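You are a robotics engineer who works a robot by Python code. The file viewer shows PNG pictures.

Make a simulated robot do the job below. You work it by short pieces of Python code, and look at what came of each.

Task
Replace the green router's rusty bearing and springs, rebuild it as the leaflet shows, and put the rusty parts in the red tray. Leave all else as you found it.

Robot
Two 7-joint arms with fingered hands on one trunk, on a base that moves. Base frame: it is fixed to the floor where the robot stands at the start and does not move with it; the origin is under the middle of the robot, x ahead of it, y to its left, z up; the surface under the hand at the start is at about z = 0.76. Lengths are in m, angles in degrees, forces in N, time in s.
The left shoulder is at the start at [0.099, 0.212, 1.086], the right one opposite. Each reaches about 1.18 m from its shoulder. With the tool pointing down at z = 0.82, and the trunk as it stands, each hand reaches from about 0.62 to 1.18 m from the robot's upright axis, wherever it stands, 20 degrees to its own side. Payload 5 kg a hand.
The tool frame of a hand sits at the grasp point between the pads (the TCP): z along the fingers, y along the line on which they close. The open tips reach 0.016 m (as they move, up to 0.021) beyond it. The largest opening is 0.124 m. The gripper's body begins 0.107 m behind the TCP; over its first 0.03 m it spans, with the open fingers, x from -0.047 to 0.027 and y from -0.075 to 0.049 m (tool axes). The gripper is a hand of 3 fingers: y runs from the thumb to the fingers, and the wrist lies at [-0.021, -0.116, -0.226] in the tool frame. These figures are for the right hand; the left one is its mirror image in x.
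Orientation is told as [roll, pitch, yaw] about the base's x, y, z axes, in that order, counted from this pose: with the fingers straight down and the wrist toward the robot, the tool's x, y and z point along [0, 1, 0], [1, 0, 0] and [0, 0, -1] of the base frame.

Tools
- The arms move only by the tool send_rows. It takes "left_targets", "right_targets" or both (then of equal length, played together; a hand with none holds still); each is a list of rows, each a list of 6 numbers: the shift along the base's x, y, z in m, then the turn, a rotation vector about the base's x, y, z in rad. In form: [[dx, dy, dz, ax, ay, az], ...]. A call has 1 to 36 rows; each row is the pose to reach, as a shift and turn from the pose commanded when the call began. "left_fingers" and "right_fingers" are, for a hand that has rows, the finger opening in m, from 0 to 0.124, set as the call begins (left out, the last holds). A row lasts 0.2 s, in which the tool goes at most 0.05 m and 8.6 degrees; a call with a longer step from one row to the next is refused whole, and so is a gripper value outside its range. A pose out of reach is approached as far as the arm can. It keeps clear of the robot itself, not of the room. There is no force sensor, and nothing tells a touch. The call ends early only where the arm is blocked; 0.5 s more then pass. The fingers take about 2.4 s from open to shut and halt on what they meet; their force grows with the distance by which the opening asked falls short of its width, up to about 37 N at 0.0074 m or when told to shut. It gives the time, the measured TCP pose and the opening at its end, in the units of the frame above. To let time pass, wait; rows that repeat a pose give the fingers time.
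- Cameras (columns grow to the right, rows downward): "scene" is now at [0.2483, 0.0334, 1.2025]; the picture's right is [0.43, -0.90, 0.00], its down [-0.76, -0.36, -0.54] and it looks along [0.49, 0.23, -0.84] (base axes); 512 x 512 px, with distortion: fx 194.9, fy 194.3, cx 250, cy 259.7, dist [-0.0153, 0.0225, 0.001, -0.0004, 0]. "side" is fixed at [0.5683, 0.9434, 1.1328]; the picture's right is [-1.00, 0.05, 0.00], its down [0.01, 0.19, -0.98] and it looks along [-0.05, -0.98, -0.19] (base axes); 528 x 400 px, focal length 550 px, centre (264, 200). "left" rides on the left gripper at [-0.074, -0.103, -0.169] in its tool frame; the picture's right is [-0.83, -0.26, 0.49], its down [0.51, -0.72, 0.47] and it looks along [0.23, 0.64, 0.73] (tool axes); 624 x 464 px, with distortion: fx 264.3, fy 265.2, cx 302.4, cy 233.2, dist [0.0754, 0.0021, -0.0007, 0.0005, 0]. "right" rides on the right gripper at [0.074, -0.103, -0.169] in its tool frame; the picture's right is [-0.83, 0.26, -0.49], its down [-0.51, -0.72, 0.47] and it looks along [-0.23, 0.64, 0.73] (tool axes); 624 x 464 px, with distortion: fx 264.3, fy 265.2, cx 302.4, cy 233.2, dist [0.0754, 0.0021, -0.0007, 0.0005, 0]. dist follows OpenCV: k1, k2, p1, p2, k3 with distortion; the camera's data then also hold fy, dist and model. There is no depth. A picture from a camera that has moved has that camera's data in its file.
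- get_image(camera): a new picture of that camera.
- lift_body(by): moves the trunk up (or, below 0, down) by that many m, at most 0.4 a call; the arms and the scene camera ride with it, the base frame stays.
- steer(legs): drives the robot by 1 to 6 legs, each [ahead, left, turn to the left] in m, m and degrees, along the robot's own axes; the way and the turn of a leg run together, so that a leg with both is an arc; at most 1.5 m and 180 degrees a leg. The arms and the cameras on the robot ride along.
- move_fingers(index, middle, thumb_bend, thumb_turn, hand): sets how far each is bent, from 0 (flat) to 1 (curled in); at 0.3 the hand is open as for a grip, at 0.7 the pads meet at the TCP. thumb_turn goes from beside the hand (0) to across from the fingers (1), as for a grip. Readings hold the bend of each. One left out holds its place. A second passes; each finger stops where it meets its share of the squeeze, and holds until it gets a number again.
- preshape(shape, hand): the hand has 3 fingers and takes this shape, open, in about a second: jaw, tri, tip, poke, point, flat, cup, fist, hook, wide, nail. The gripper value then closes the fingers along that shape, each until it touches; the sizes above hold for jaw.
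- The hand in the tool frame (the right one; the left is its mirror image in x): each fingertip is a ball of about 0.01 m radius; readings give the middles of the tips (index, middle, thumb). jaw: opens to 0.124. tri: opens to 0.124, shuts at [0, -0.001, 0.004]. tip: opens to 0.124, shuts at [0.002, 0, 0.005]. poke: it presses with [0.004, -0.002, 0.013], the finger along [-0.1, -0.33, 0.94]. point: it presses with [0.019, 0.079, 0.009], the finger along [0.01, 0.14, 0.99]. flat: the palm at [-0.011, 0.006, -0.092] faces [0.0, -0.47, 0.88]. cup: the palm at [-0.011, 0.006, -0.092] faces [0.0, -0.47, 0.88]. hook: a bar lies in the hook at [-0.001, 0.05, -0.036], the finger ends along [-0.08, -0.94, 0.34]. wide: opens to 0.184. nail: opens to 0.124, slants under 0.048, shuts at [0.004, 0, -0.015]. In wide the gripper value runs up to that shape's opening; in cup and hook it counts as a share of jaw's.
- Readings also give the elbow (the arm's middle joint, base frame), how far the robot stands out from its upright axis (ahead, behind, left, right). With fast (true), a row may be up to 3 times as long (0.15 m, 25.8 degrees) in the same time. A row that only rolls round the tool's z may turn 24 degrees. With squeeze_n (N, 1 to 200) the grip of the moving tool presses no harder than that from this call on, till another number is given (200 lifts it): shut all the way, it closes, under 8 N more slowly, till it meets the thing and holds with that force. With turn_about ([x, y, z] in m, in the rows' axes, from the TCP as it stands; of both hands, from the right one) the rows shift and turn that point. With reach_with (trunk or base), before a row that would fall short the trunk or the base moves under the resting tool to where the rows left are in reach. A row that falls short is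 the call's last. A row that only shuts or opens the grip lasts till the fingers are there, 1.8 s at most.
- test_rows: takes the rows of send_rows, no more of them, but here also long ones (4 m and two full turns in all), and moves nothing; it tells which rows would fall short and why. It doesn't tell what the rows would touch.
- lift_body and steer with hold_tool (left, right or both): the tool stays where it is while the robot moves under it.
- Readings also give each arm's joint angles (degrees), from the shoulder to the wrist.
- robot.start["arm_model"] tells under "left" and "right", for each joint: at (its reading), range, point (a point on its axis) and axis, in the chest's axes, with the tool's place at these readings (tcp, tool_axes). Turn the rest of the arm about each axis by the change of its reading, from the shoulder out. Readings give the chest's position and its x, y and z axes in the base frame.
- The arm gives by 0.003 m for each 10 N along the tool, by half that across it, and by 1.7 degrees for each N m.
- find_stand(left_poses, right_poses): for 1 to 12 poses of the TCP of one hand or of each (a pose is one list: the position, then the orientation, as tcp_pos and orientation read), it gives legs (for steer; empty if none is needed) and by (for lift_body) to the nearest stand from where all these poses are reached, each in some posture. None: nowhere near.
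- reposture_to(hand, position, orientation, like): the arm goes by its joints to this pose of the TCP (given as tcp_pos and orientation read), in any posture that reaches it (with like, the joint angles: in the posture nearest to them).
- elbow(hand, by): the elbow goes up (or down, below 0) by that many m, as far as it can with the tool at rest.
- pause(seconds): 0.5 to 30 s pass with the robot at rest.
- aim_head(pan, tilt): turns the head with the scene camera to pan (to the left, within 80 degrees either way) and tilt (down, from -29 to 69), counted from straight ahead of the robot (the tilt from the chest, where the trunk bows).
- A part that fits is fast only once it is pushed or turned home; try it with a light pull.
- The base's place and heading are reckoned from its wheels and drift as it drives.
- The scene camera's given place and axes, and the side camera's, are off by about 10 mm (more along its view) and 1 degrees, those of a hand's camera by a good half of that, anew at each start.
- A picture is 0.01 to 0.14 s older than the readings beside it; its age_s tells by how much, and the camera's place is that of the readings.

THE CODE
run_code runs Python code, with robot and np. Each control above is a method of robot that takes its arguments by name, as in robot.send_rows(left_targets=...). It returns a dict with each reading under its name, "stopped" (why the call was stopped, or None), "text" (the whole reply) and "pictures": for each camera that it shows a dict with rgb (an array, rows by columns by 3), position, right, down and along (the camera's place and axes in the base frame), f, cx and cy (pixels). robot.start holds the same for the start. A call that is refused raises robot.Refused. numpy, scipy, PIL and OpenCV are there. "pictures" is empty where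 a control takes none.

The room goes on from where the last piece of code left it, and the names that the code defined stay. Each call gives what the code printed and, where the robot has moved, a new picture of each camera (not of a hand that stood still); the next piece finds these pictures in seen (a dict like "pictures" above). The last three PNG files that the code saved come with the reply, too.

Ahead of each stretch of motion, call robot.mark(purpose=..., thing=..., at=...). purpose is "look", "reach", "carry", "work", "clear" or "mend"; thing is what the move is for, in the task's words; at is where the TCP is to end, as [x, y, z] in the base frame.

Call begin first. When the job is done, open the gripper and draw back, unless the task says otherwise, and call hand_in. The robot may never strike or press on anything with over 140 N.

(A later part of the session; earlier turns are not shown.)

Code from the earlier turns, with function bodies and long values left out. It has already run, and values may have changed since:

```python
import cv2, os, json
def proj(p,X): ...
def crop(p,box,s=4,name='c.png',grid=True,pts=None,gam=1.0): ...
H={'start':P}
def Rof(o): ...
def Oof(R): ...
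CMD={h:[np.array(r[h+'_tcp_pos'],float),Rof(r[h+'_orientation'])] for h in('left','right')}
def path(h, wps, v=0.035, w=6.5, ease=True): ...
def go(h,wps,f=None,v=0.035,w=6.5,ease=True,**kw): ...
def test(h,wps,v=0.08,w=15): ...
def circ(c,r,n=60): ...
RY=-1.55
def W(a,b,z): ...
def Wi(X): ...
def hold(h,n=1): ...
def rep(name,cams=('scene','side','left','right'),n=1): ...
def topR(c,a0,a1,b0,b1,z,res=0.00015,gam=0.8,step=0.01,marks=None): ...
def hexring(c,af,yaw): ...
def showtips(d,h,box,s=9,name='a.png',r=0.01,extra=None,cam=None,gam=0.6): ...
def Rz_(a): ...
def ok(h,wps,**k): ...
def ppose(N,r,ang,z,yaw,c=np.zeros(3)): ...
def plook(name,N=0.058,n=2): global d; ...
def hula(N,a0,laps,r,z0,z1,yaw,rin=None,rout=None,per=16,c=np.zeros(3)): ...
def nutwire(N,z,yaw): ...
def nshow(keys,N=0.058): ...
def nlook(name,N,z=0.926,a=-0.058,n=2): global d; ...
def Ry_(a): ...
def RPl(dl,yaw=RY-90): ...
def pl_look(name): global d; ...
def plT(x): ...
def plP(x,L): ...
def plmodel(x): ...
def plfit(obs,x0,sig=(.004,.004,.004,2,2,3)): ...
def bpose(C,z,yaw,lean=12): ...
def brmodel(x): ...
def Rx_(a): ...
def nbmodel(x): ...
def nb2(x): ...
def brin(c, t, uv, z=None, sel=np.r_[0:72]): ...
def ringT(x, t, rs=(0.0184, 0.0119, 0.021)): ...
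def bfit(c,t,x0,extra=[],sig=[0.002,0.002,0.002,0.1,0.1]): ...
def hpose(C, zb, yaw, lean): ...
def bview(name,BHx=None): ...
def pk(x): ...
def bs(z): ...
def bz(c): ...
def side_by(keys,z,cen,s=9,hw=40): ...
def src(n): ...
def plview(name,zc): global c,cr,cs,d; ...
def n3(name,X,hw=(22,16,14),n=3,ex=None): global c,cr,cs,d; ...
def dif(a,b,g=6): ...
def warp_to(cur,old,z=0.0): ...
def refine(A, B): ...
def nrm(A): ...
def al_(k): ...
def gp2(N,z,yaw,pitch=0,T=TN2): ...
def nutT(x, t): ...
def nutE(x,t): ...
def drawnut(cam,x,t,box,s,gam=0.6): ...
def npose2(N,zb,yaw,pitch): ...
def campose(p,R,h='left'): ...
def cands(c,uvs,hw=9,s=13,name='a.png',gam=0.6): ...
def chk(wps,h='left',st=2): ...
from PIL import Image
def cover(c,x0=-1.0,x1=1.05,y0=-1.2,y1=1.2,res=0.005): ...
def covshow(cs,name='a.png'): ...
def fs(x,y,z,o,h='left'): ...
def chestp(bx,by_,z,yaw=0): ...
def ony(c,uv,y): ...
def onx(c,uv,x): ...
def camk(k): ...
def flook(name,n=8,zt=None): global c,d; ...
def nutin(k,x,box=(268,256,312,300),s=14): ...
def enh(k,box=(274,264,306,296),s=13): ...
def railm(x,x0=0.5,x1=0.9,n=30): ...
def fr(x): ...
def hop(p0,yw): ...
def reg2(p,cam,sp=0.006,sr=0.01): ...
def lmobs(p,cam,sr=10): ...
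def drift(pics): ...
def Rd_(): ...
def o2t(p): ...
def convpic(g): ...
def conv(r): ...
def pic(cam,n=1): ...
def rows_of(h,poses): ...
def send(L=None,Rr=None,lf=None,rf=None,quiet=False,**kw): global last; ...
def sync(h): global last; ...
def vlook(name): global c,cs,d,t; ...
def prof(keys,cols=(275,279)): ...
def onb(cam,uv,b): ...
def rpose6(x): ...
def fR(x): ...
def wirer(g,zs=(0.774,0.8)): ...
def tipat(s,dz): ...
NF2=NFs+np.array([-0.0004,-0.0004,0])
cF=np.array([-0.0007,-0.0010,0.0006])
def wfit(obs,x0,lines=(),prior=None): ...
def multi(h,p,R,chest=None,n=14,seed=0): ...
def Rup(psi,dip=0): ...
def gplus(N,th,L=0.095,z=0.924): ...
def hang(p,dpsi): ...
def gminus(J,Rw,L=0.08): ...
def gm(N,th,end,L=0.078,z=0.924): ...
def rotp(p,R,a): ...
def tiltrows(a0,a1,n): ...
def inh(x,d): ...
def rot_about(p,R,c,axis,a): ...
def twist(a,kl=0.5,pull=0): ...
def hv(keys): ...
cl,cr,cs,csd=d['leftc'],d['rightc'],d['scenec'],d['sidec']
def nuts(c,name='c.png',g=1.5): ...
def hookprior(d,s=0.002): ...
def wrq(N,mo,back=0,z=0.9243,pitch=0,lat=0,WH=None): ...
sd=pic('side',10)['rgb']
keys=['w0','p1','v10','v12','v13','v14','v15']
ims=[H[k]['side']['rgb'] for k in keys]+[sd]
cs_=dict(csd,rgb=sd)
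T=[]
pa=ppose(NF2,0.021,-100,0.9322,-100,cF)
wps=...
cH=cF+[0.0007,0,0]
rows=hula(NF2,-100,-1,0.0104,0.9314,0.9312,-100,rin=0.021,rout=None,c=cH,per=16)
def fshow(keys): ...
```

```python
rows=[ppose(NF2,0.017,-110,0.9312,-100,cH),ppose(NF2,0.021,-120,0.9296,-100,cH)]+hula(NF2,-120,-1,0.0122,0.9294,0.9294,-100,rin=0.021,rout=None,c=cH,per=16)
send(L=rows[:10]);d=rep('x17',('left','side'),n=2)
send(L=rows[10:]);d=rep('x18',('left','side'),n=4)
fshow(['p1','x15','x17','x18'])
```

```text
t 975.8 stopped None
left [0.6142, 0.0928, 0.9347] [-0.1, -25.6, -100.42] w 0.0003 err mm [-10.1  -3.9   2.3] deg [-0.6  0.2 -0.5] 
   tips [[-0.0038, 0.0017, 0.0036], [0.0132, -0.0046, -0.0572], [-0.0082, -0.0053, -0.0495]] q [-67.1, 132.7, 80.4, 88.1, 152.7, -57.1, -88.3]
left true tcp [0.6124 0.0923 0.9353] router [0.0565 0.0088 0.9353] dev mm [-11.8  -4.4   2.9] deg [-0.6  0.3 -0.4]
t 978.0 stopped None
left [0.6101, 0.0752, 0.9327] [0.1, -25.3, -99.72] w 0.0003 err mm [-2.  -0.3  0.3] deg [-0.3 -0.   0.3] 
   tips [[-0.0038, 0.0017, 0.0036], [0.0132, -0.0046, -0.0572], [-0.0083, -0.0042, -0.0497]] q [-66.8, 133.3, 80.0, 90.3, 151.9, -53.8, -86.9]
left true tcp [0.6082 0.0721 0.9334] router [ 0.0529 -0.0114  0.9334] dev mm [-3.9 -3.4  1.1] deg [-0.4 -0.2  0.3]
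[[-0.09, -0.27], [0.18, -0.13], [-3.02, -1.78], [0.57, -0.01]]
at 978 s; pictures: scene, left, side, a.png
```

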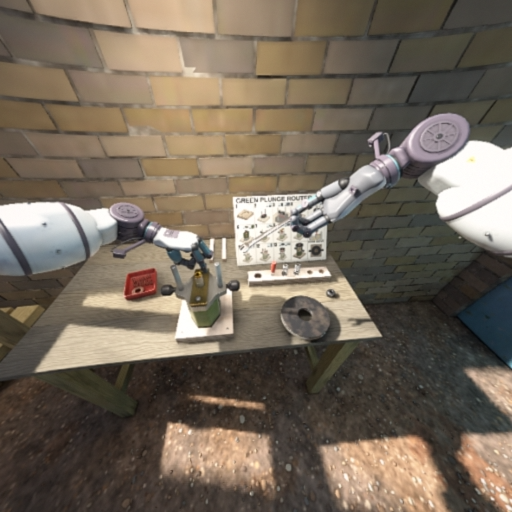

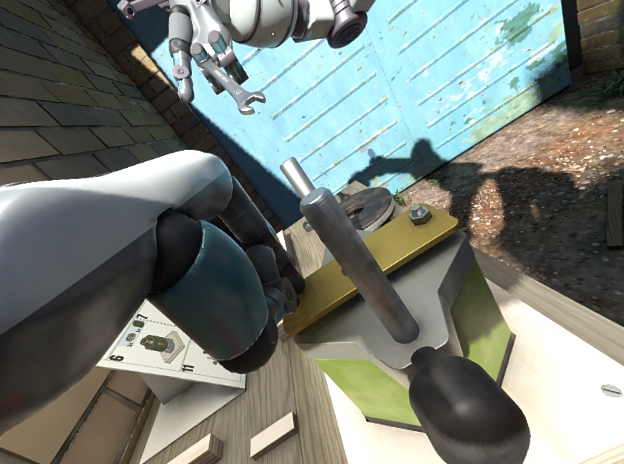

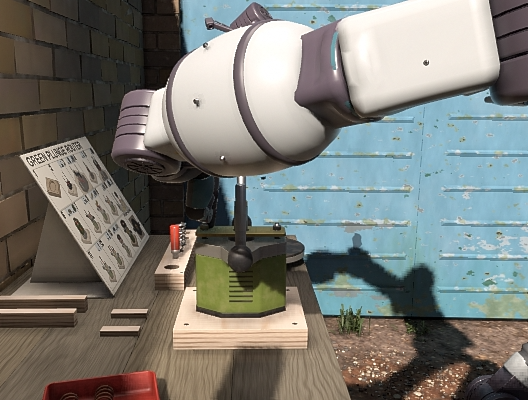

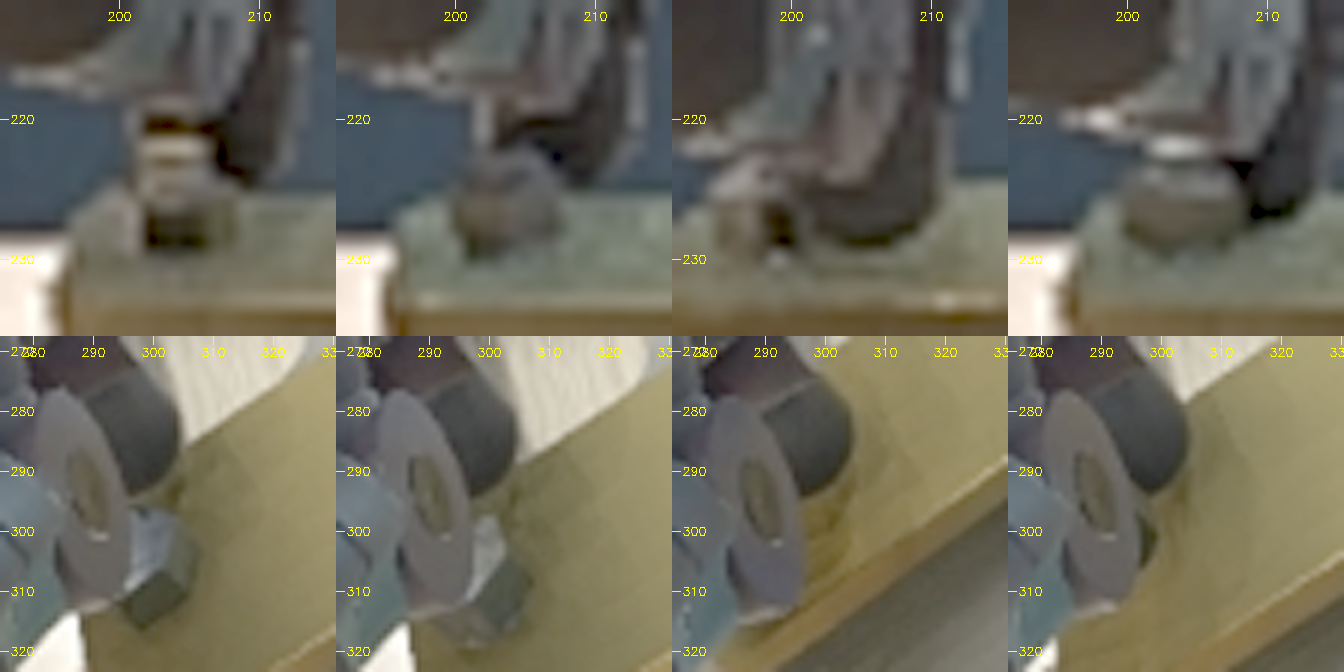

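```python
pa=ppose(NF2,0.020,-120,0.933,-100,cH)
OB3=(np.array([0.600,0.125,1.04]),Rof([0,-5,-45]))
robot.mark(purpose='clear',thing='far stud nut',at=[float(v) for v in OB3[0]])
wps=[(pa[0],pa[1],0.006),(pa[0]+[0.004,0,0.03],pa[1],0.018),(np.array([0.622,0.075,1.03]),[0,-20,-90]),OB3]
if ok('left',wps): go('left',wps,v=0.03,w=7.5)
d=rep('x19',('left','side','right'),n=6);cl=d['leftc'];nuts(cl)
T=[np.hstack([crop(im,(190,215,220,240),22,None,gam=0.8),crop(im,(262,212,292,237),22,None,gam=0.8)]) for im in(sd,d['side']['rgb'])]
Image.fromarray(np.vstack(T)).save('a.png')
```

```text
t 981.4 stopped None
left [0.5973, 0.1239, 1.0402] [0.0, -5.2, -45.12] w 0.0003 err mm [-2.7 -1.1  0.2] deg [-0.1 -0.1 -0.1] 
   tips [[-0.0054, 0.0012, 0.0037], [0.0132, -0.0046, -0.0572], [-0.0083, -0.0042, -0.0497]] q [-10.5, 145.5, 24.7, 118.0, 109.6, -8.3, 12.4]
left true tcp [0.5982 0.1253 1.0407] router [0.0414 0.0415 1.0407] dev mm [-1.8  0.3  0.7] deg [-0.  -0.2  0.1]
right true tcp [ 0.5497 -0.1605  1.1884] router [ 0.0007 -0.2456  1.1884] dev mm [-0.3 -0.5 -1.6] deg [ 0.1 -0.3 -0.1]
at 982 s; pictures: scene, left, side, c.png, a.png
```

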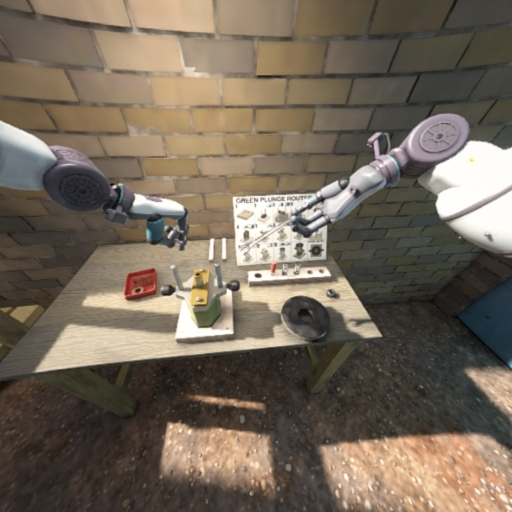

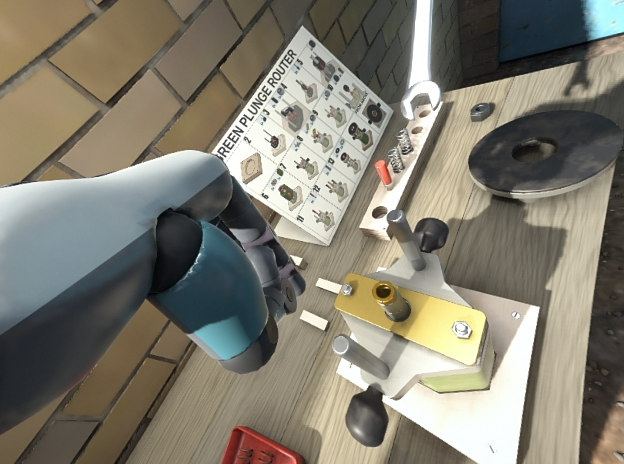

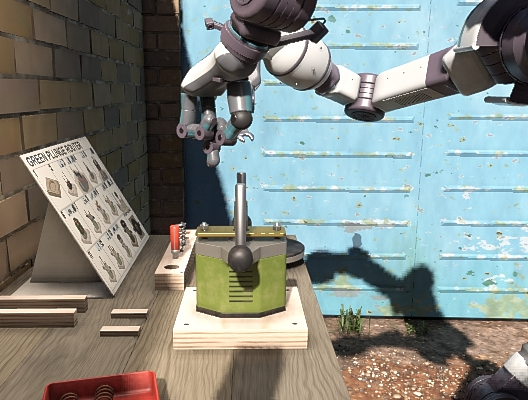

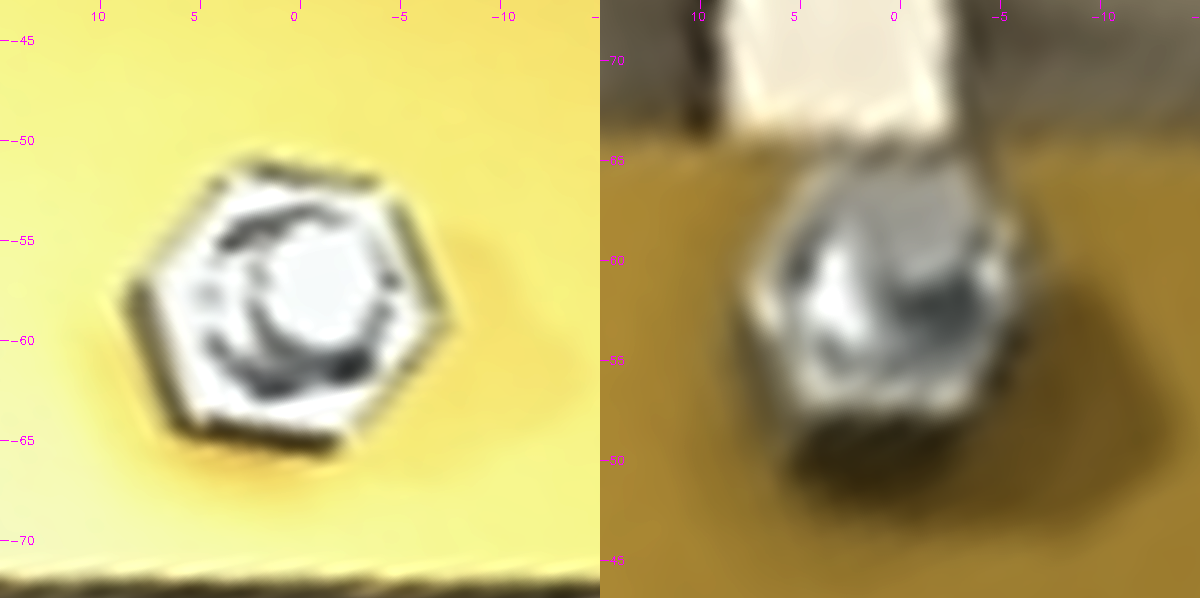

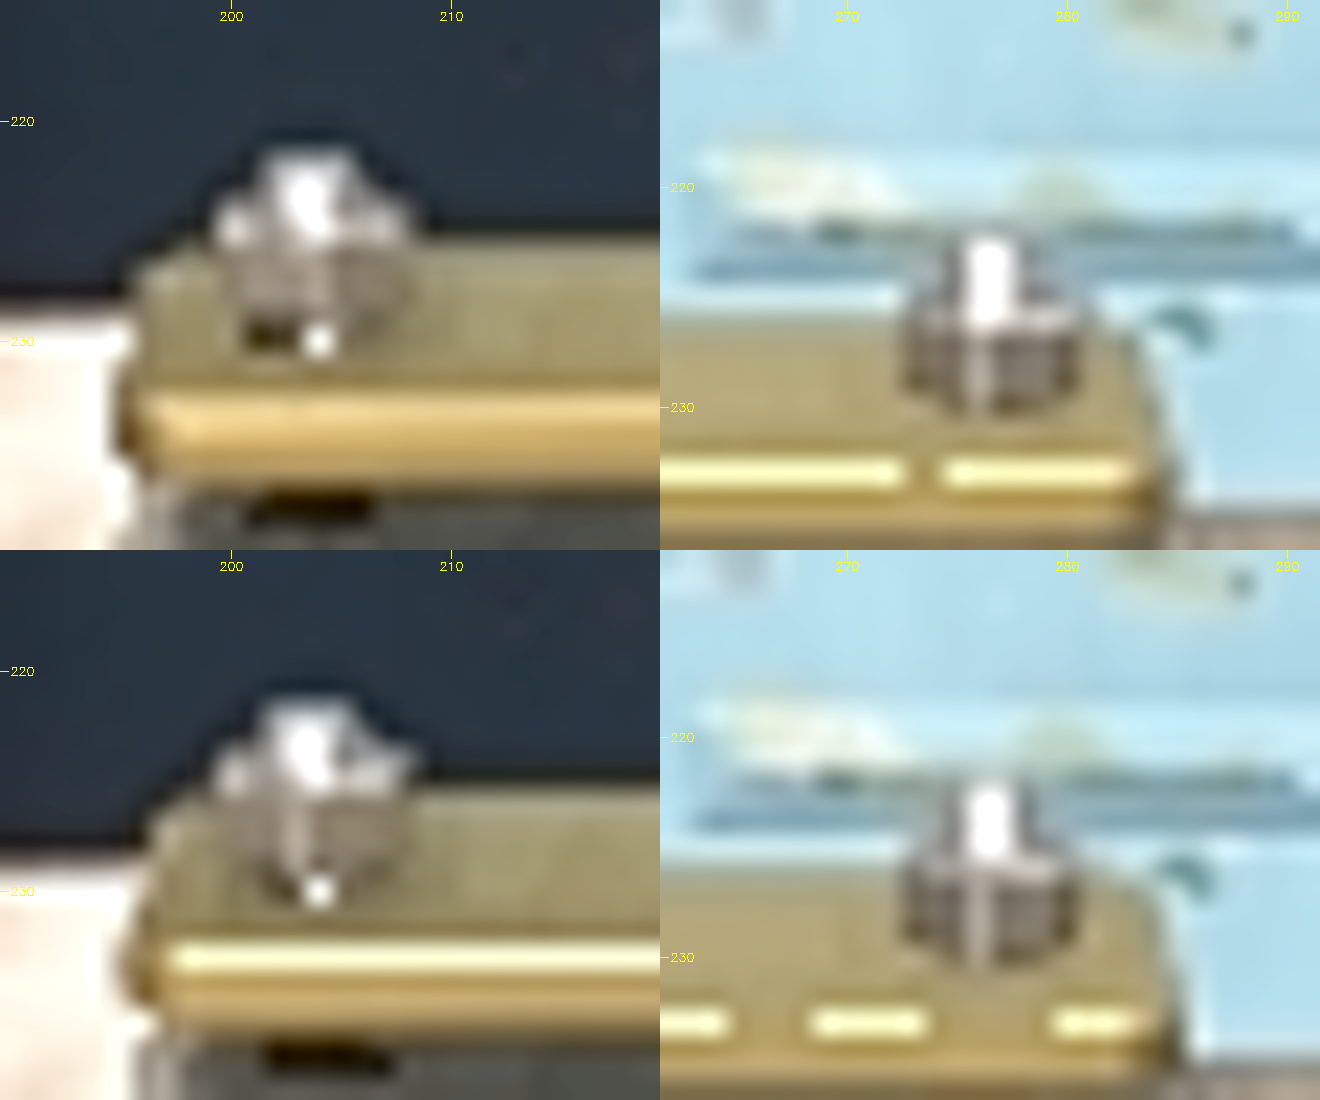

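```python
NF3=W(0.0579,0.0006,0);print(NF3,NF2)
TTl=np.array([-0.0015,0,0.004])
def npin(yaw,z,c=np.zeros(3)):
    R=Rof([0,0,yaw]);return np.r_[NF3[:2],z]-R@TTl+c,R
wps=[npin(-12,1.01),npin(-8,0.965),(*npin(-8,0.941),0.012)]
sweep=[npin(y,0.932) for y in np.linspace(-8,-128,7)]
chk(wps+sweep,st=3);print(test('left',wps+sweep))
```

```text
[0.6136 0.084  0.    ] [0.6135 0.0834 0.    ]
[0.61 0.1  1.02] 0.1637 0 elbow [0.24 0.47 1.54] wrist [0.49 0.3  1.22]
[0.61 0.09 0.96] 0.2082 0 elbow [0.27 0.47 1.52] wrist [0.46 0.31 1.15]
[0.61 0.09 0.94] 0.1851 0 elbow [0.29 0.47 1.5 ] wrist [0.48 0.3  1.14]
[0.61 0.08 0.94] 0.0777 0 elbow [0.32 0.46 1.46] wrist [0.56 0.25 1.16]
[0.62 0.08 0.94] 0.0 9 elbow [0.34 0.52 1.32] wrist [0.62 0.2  1.16]
[0.62 0.08 0.94] 0.0 6 elbow [0.37 0.49 1.27] wrist [0.67 0.19 1.16]
[0.61 0.08 0.94] 0.0 1 elbow [0.39 0.46 1.26] wrist [0.7  0.16 1.16]
every row is in reach
left fingertips at the last pose, as now bent (base frame): [[0.61, 0.083, 0.932], [0.627, 0.076, 0.993], [0.61, 0.089, 0.986]]
at 982 s; pictures: scene, side
```

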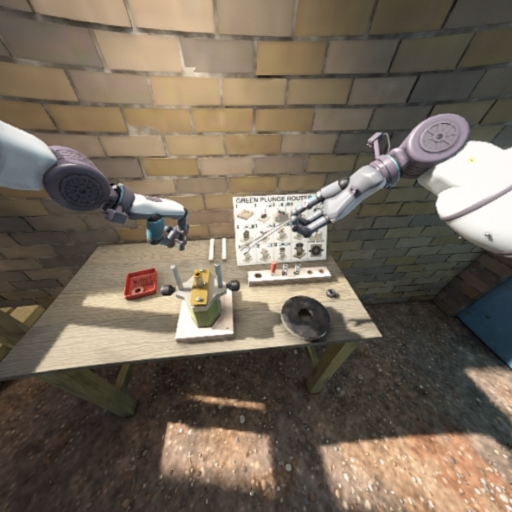

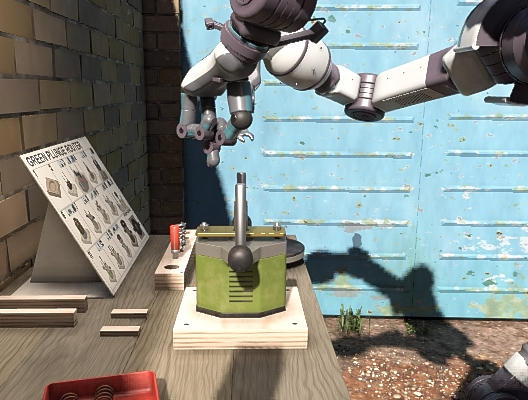

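```python
robot.mark(purpose='reach',thing='far stud nut',at=[float(v) for v in npin(-8,0.932)[0]])
last=conv(robot.preshape(shape='tip',hand='left'));print(last['left_elbow'])
send(L=path('left',[npin(-14,1.03)],v=0.02,w=5),lf=0.024)
d=rep('y0',('left','side'),n=1)
```

```text
[0.2557, 0.4716, 1.5243]
t 984.8 stopped None
left [0.6134, 0.0868, 1.0361] [0.1, -0.3, -14.12] w 0.0229 err mm [-0.6  1.3  2.1] deg [ 0.  -0.3 -0.1] 
   tips [[-0.0028, 0.0153, 0.0045], [0.0117, -0.0042, -0.0579], [-0.0003, -0.0175, 0.0026]] q [-26.6, 141.2, 51.5, 119.0, 68.1, -48.2, 75.0]
left true tcp [0.6156 0.0861 1.0357] router [0.0598 0.0027 1.0357] dev mm [1.6 0.6 1.7] deg [ 0.2 -0.4 -0.1]
at 985 s; pictures: scene, left, side
```

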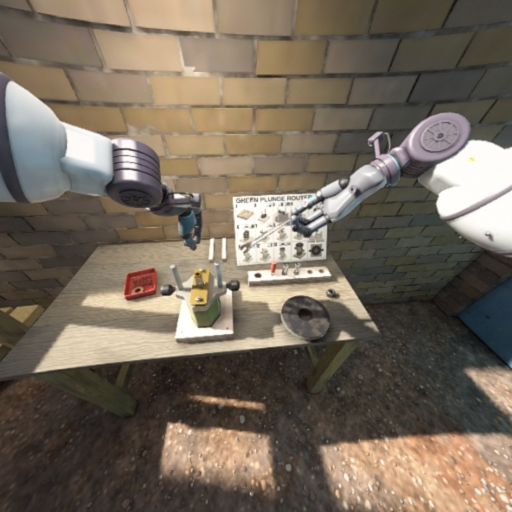

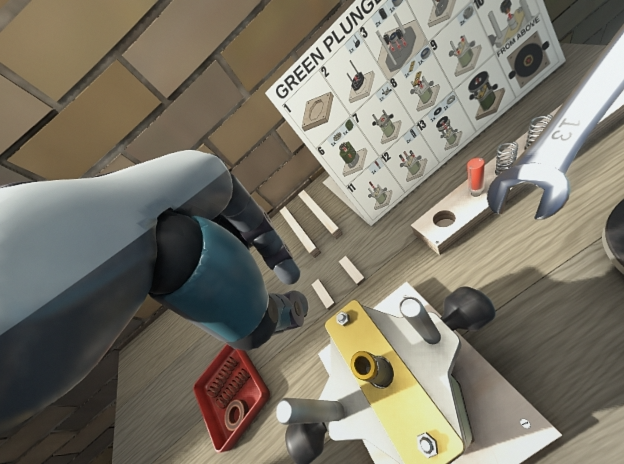

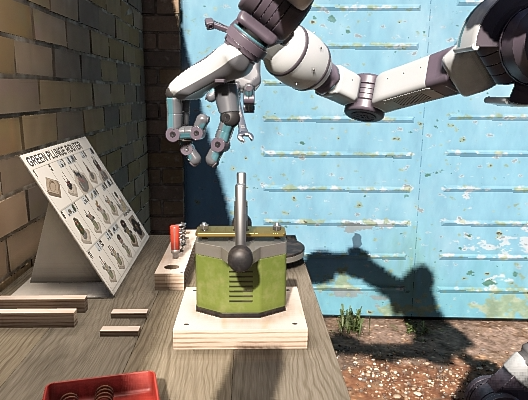

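```python
cL=np.array([-0.0008,-0.0004,-0.0005])
wps=[npin(-8,0.965,cL),(*npin(-8,0.942,cL),0.012),(*npin(-8,0.935,cL),0.005)]
if ok('left',wps): go('left',wps,v=0.022)
def plk(name,n=2):
    global d
    d=rep(name,('left','side'),n=n);pp,R=d['leftt'];T=[pp+R@np.array(last['left_fingertips'][i]) for i in(0,2)];print('tips',Wi(T[0]),Wi(T[1]),'mid',Wi((T[0]+T[1])/2))
    ex=np.vstack([hexring(W(0.0579,0.0006,0.9283),0.013,RY+24),circ(W(0.0579,0.0006,0.933),0.004,12)])
    a=showtips(d,'left',(255,245,335,335),7,None,r=0.009,extra=ex)
    b=showtips(d,'left',(183,197,225,239),15,None,cam='side',r=0.009,gam=0.7)
    Image.fromarray(np.hstack([a,b])).save('a.png');return T
T=plk('y1')
```

```text
t 987.1 stopped None
left [0.6124, 0.0835, 0.94] [0.1, -0.1, -8.22] w 0.0213 err mm [-0.6 -1.6  1.5] deg [ 0.1 -0.1 -0.2] 
   tips [[-0.002, 0.0217, 0.0045], [0.0133, -0.0043, -0.0562], [0.0001, -0.0226, 0.0039]] q [-40.4, 140.7, 56.4, 119.2, 53.9, -55.6, 86.3]
left true tcp [0.6131 0.0837 0.9386] router [0.0574 0.0002 0.9386] dev mm [ 0.1 -1.5  0.1] deg [ 0.2 -0.2 -0.2]
tips [ 0.0788 -0.0043  0.9341] [0.035  0.0029 0.9346] mid [ 0.0569 -0.0007  0.9344]
at 987 s; pictures: scene, left, side, a.png
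```

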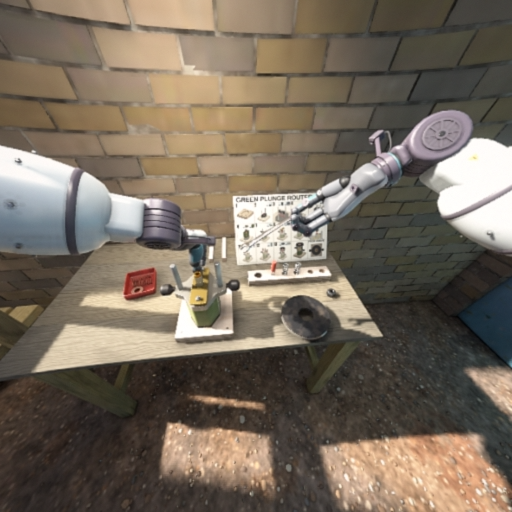

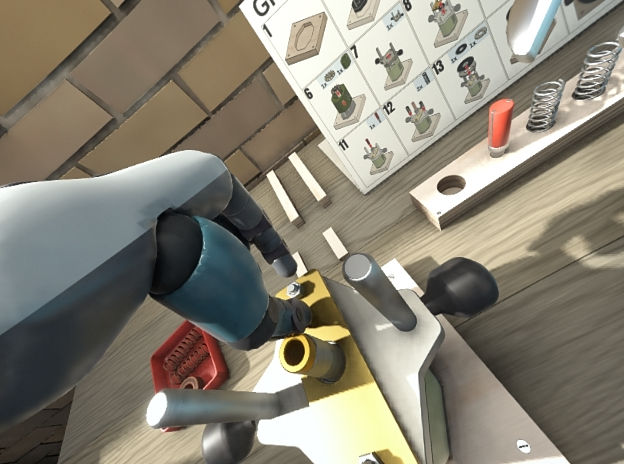

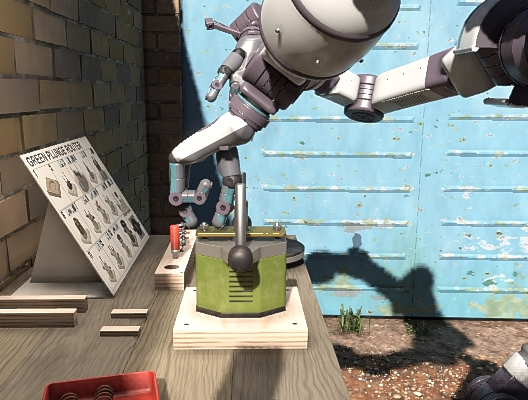

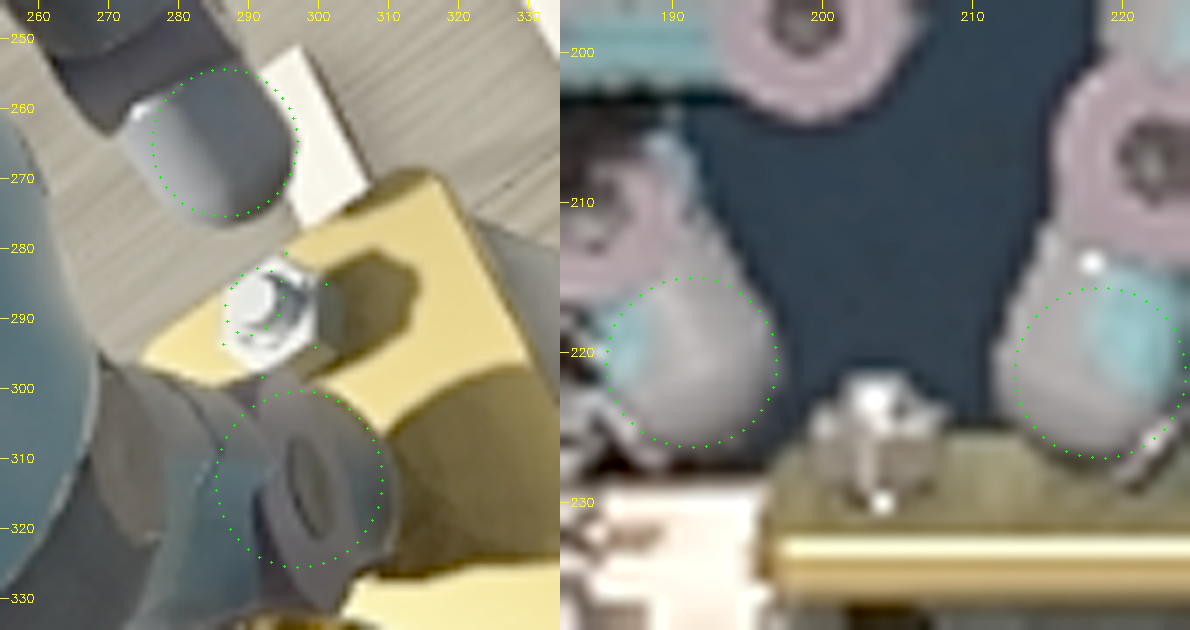

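```python
cL=cL+[0.0006,0.0012,0]
send(L=[npin(-8,0.9328,cL)]*2,quiet=True)
robot.mark(purpose='work',thing='far stud nut',at=[float(v) for v in npin(-128,0.9328)[0]])
send(L=hold('left',1),lf=0.0,squeeze_n=6)
T=plk('y2');Image.open('a.png').copy().save('b.png')
send(L=[npin(y,0.9328,cL) for y in(-16,-26,-38)])
T=plk('y3')
```

```text
t 990.0 stopped None
left [0.6124, 0.0849, 0.9396] [0.1, -0.2, -8.12] w 0.0057 err mm [-1.2 -1.4  3.3] deg [ 0.1 -0.2 -0.1] 
   tips [[-0.0029, 0.0143, 0.006], [0.0135, -0.0037, -0.0638], [0.0006, -0.0129, 0.0025]] q [-40.5, 140.5, 56.3, 119.1, 53.7, -55.5, 86.3]
left true tcp [0.6145 0.0852 0.9378] router [0.0588 0.0017 0.9378] dev mm [ 0.9 -1.2  1.5] deg [ 0.2 -0.2 -0.1]
tips [ 0.0727 -0.0027  0.9318] [0.046  0.0038 0.9353] mid [0.0594 0.0005 0.9335]
t 991.3 stopped None
left [0.6136, 0.0847, 0.9402] [0.1, -0.2, -38.12] w 0.005 err mm [-0.7 -1.3  3.9] deg [-0.  -0.2 -0.1] 
   tips [[-0.0024, 0.013, 0.0065], [0.0126, -0.0042, -0.0666], [0.0001, -0.0114, 0.0031]] q [-36.4, 138.4, 50.2, 114.9, 68.7, -31.7, 47.3]
left true tcp [0.6145 0.0852 0.9388] router [0.0588 0.0018 0.9388] dev mm [ 0.2 -0.8  2.5] deg [-0.  -0.4 -0. ]
tips [ 0.0678 -0.0079  0.9324] [0.0497 0.0086 0.9357] mid [0.0587 0.0004 0.934 ]
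at 991 s; pictures: scene, left, side, b.png, a.png
```

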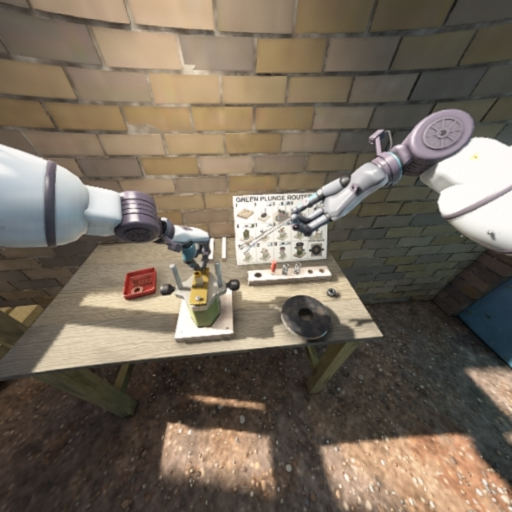

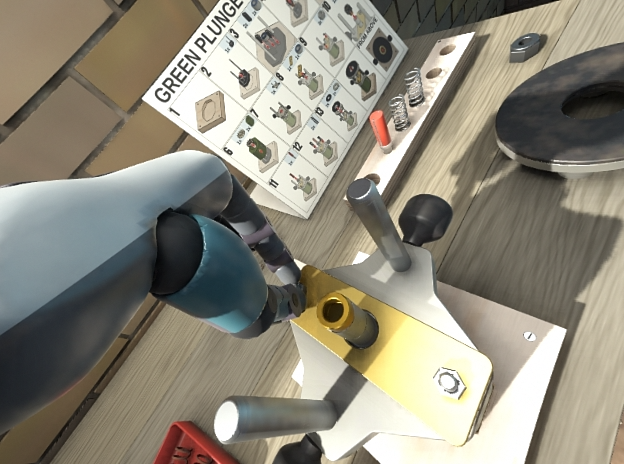

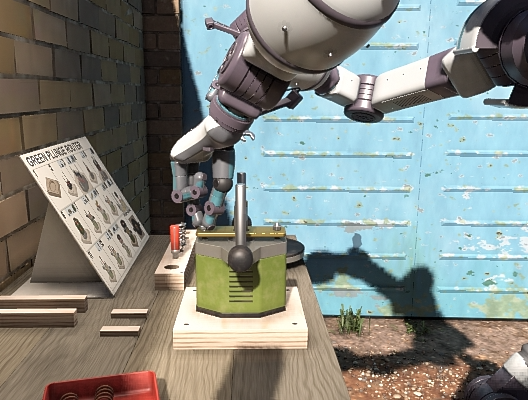

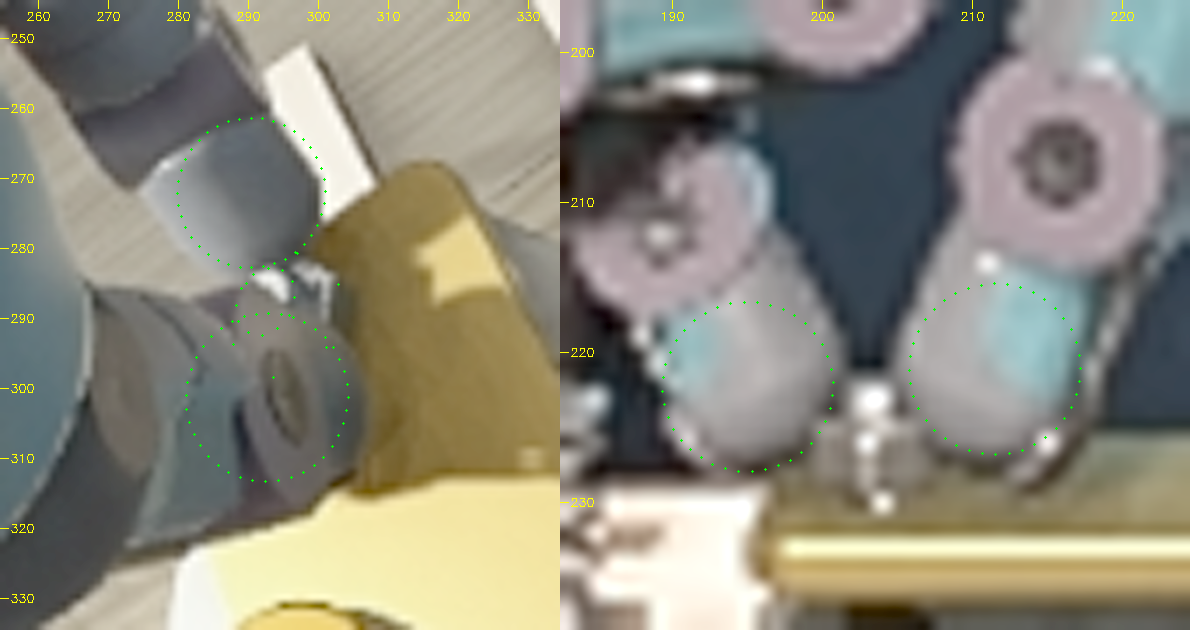

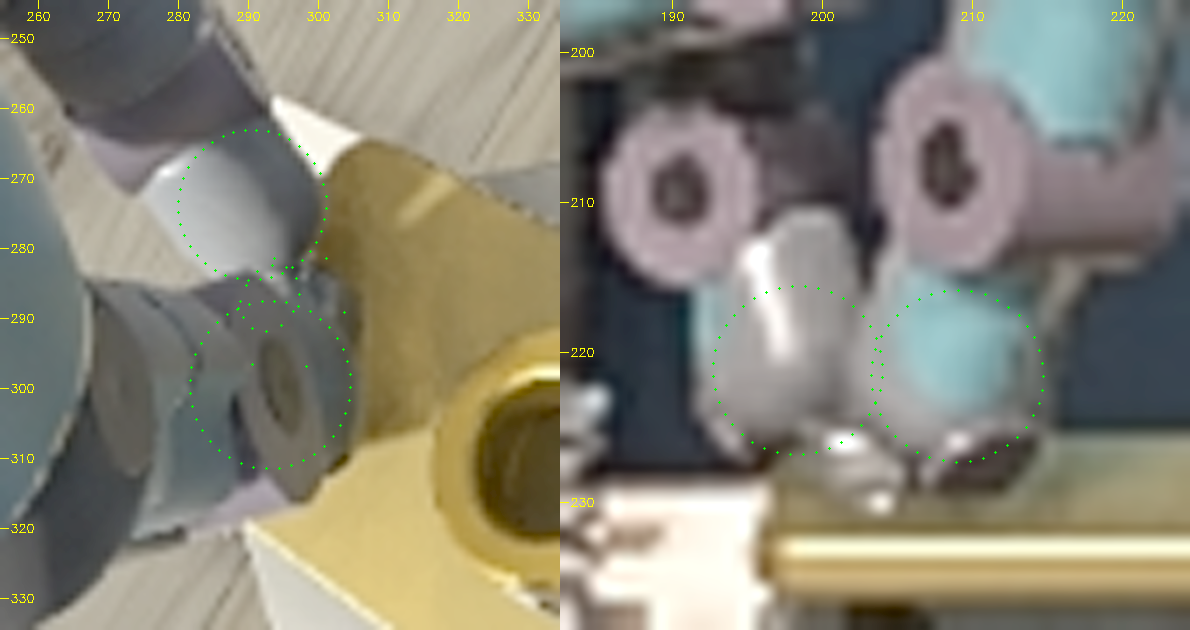

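```python
cL=cL+[-0.0004,0,-0.002]
send(L=[npin(y,0.9328,cL) for y in(-48,-62,-78,-94,-108,-120,-128)])
T=plk('y4');Image.open('a.png').copy().save('b.png')
send(L=hold('left',1),lf=0.022,quiet=True)
send(L=[npin(y,0.9328+dz,cL) for y,dz in((-116,0.001),(-96,0.002),(-74,0.002),(-52,0.002),(-32,0.0015),(-16,0.001),(-8,0.0005))])
T=plk('y5',4)
Image.fromarray(np.vstack([np.hstack([crop(H[k]['side'],(192,214,216,236),22,None,gam=0.8) for k in('y1','y5')]),np.hstack([topR(H[k]['leftc'],0.046,0.070,-0.012,0.012,0.9275,res=0.024/528,gam=1.5,step=0.005)[:527,:527].repeat(1,0) if False else cv2.resize(topR(H[k]['leftc'],0.046,0.070,-0.012,0.012,0.9275,res=0.00005,gam=1.5,step=0.005),(528,528)) for k in('y1','y5')])])).save('c.png')
```

```text
Traceback (most recent call last):
  File "code462", line 2, in <module>
    send(L=[npin(y,0.9328,cL) for y in(-48,-62,-78,-94,-108,-120,-128)])
    ~~~~^^^^^^^^^^^^^^^^^^^^^^^^^^^^^^^^^^^^^^^^^^^^^^^^^^^^^^^^^^^^^^^^
  File "code372", line 37, in send
    r=conv(robot.send_rows(**a));last=r
           ~~~~~~~~~~~~~~~^^^^^
Refused: row 1 steps farther than a row can; nothing moved
at 991 s; pictures: scene, side
```

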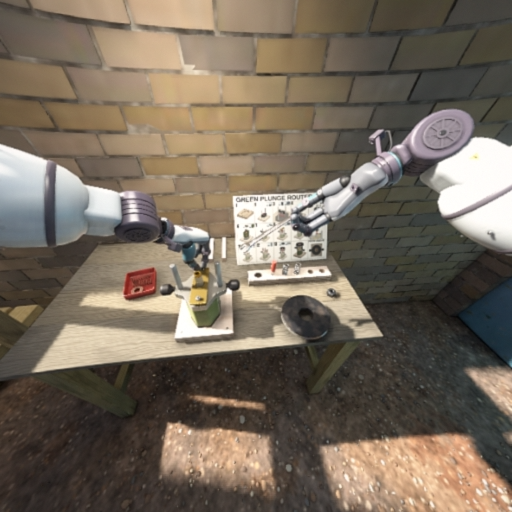

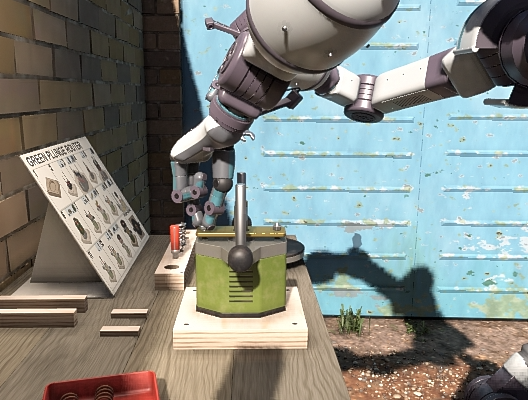

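```python
send(L=[npin(y,0.9328,cL) for y in(-45,-58,-74,-90,-106,-120,-128)])
T=plk('y4');Image.open('a.png').copy().save('b.png')
send(L=hold('left',1),lf=0.022,quiet=True)
send(L=[npin(y,0.9328+0.0015,cL) for y in(-121,-102,-80,-58,-36,-18,-8)])
T=plk('y5',4)
def fn(keys,name='c.png'):
    Image.fromarray(np.vstack([np.hstack([crop(H[k]['side'],(192,214,216,236),22,None,gam=0.8) for k in keys]),np.hstack([cv2.resize(topR(H[k]['leftc'],0.046,0.070,-0.012,0.012,0.9275,res=0.00005,gam=1.5,step=0.005),(528,528)) for k in keys])])).save(name)
fn(['y1','y5'])
```

```text
t 993.5 stopped None
left [0.6111, 0.0834, 0.9396] [0.2, -0.5, -127.62] w 0.0042 err mm [-3.1 -0.5  5.3] deg [-0.5  0.1  0.4] 
   tips [[-0.0027, 0.0118, 0.0049], [0.0125, -0.0031, -0.0665], [-0.0019, -0.0109, 0.0035]] q [-58.2, 144.5, 76.1, 85.6, 132.4, -74.2, -88.5]
left true tcp [0.6121 0.0835 0.9382] router [ 0.0564 -0.      0.9382] dev mm [-2.1 -0.4  3.9] deg [-0.5 -0.1  0.5]
tips [ 0.0473 -0.008   0.9334] [0.0613 0.0099 0.9346] mid [0.0543 0.0009 0.934 ]
t 998.5 stopped None
left [0.6104, 0.0852, 0.9375] [-0.2, -0.2, -7.82] w 0.0214 err mm [-2.8 -1.1  1.7] deg [-0.2 -0.2  0.2] 
   tips [[-0.0026, 0.0214, 0.0055], [0.0128, -0.0041, -0.0564], [0.0002, -0.0226, 0.0031]] q [-47.8, 138.0, 63.8, 118.9, 52.1, -59.9, 83.0]
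left true tcp [0.6141 0.0844 0.9369] router [0.0584 0.001  0.9369] dev mm [ 0.9 -1.9  1.1] deg [ 0.1 -0.2  0.1]
tips [ 0.0794 -0.004   0.9314] [0.036  0.0037 0.9337] mid [ 0.0577 -0.0002  0.9326]
at 999 s; pictures: scene, left, side, b.png, a.png, c.png
```

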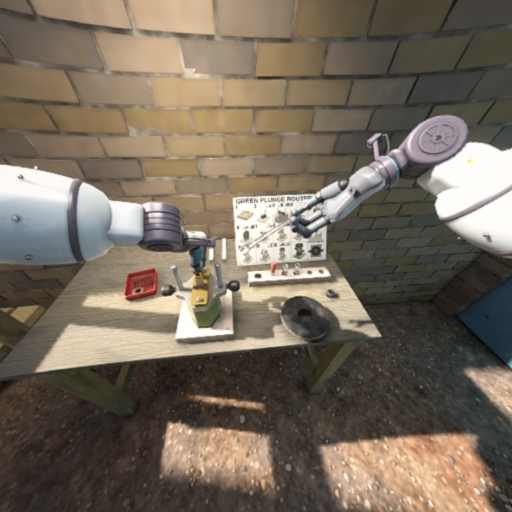

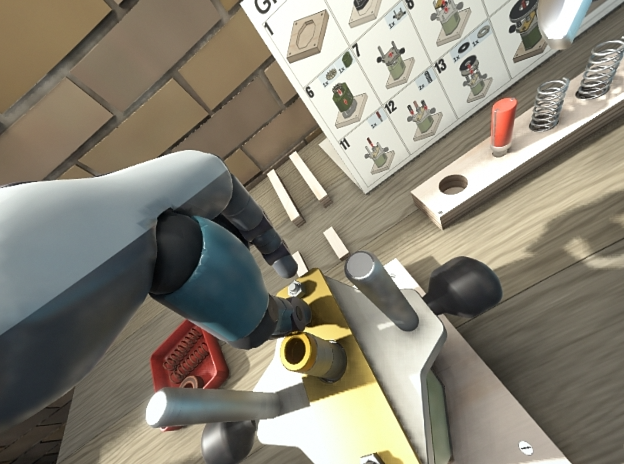

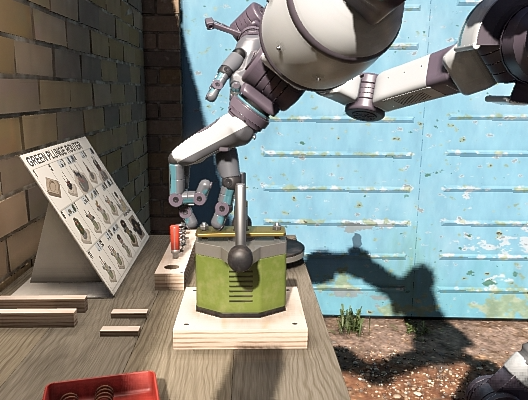

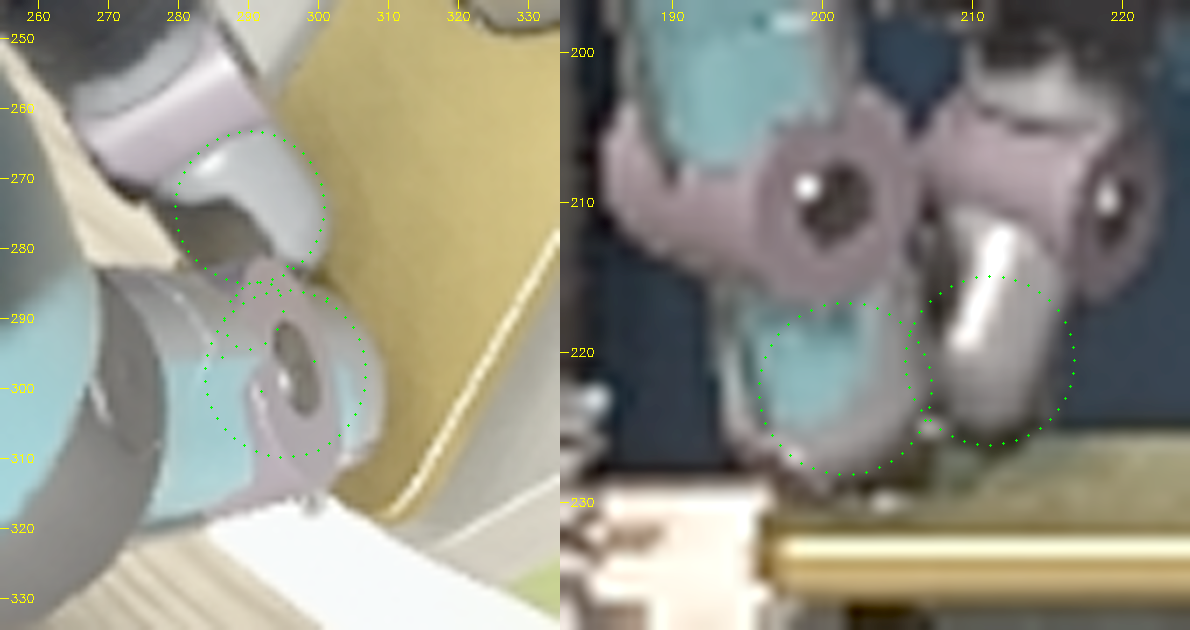

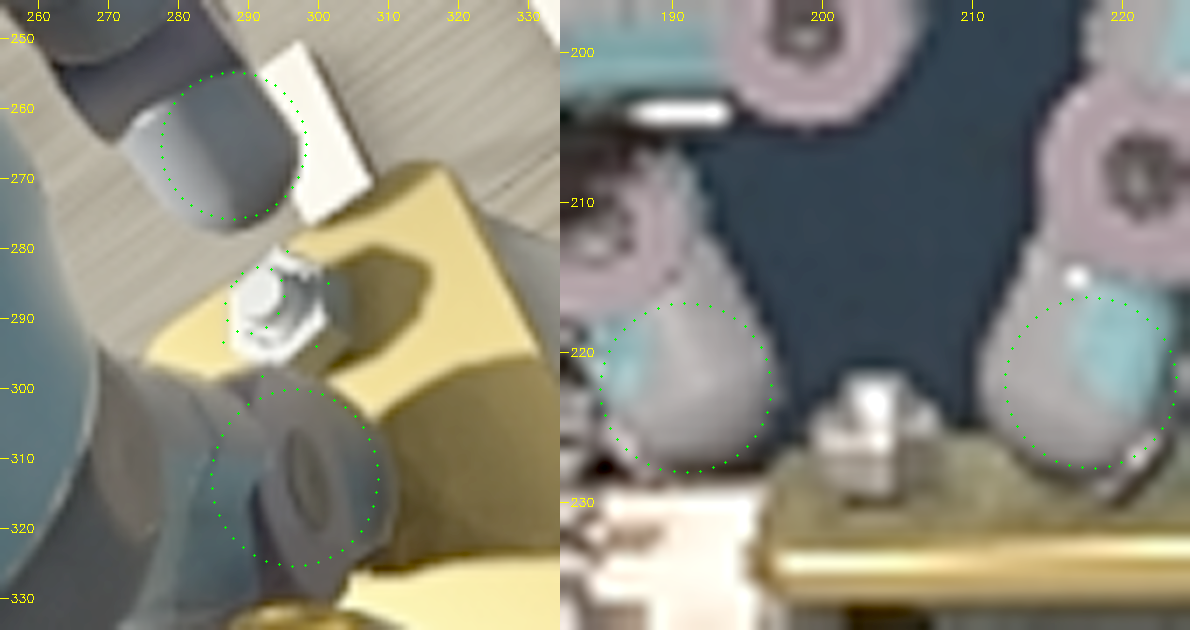

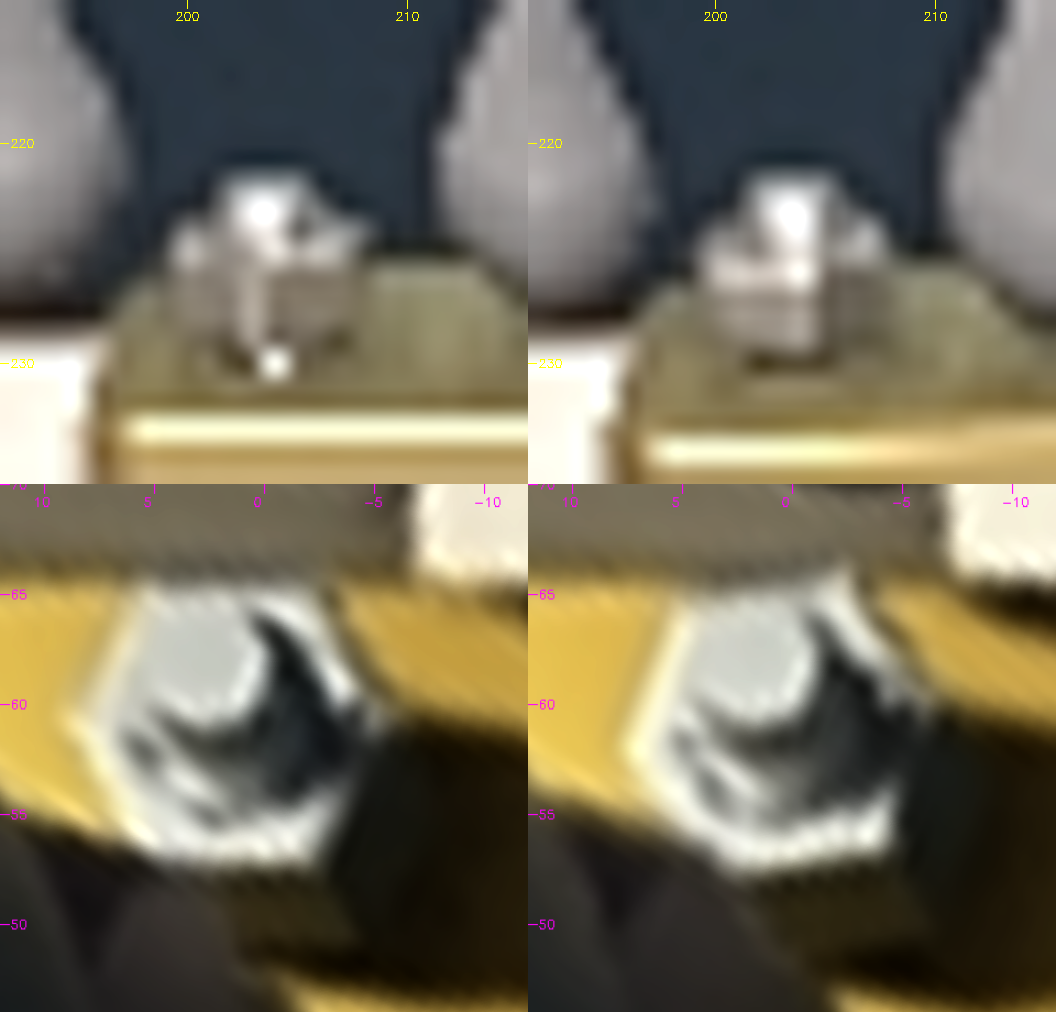

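```python
def nstroke(y0,y1,yb,name):
    global T
    yc=Oof(CMD['left'][1])[2]
    n=max(1,int(np.ceil(abs(y0-yc)/8)))
    send(L=[npin(y,0.9328+0.0008,cL) for y in np.linspace(yc,y0,n+1)[1:]],quiet=True)
    send(L=hold('left',1),lf=0.0,squeeze_n=6,quiet=True)
    ys=y0+(y1-y0)*np.array([0.06,0.18,0.34,0.5,0.66,0.82,0.94,1])
    send(L=[npin(y,0.9328+0.0008,cL) for y in ys])
    send(L=hold('left',1),lf=0.022,quiet=True)
    ys=y1+(yb-y1)*np.array([0.055,0.2,0.38,0.56,0.74,0.9,1])
    send(L=[npin(y,0.9328+0.0018,cL) for y in ys],quiet=True)
    T=plk(name,4)
nstroke(7,-118,0,'y6')
fn(['y1','y5','y6'])
```

```text
t 1004.5 stopped None
left [0.6119, 0.0836, 0.938] [0.3, -0.4, -117.62] w 0.005 err mm [-2.4 -0.5  2.9] deg [-0.5 -0.1  0.4] 
   tips [[-0.0037, 0.0119, 0.0041], [0.0124, -0.0034, -0.0674], [-0.0004, -0.0093, 0.003]] q [-56.9, 142.0, 74.7, 88.9, 132.1, -67.1, -80.3]
left true tcp [0.6141 0.0854 0.9373] router [0.0584 0.002  0.9373] dev mm [ 1.1 -0.9  1.2] deg [ 0.  -0.4  0. ]
tips [0.08   0.0004 0.9327] [0.0379 0.0019 0.9341] mid [0.0589 0.0011 0.9334]
at 1009 s; pictures: scene, left, side, a.png, c.png
```

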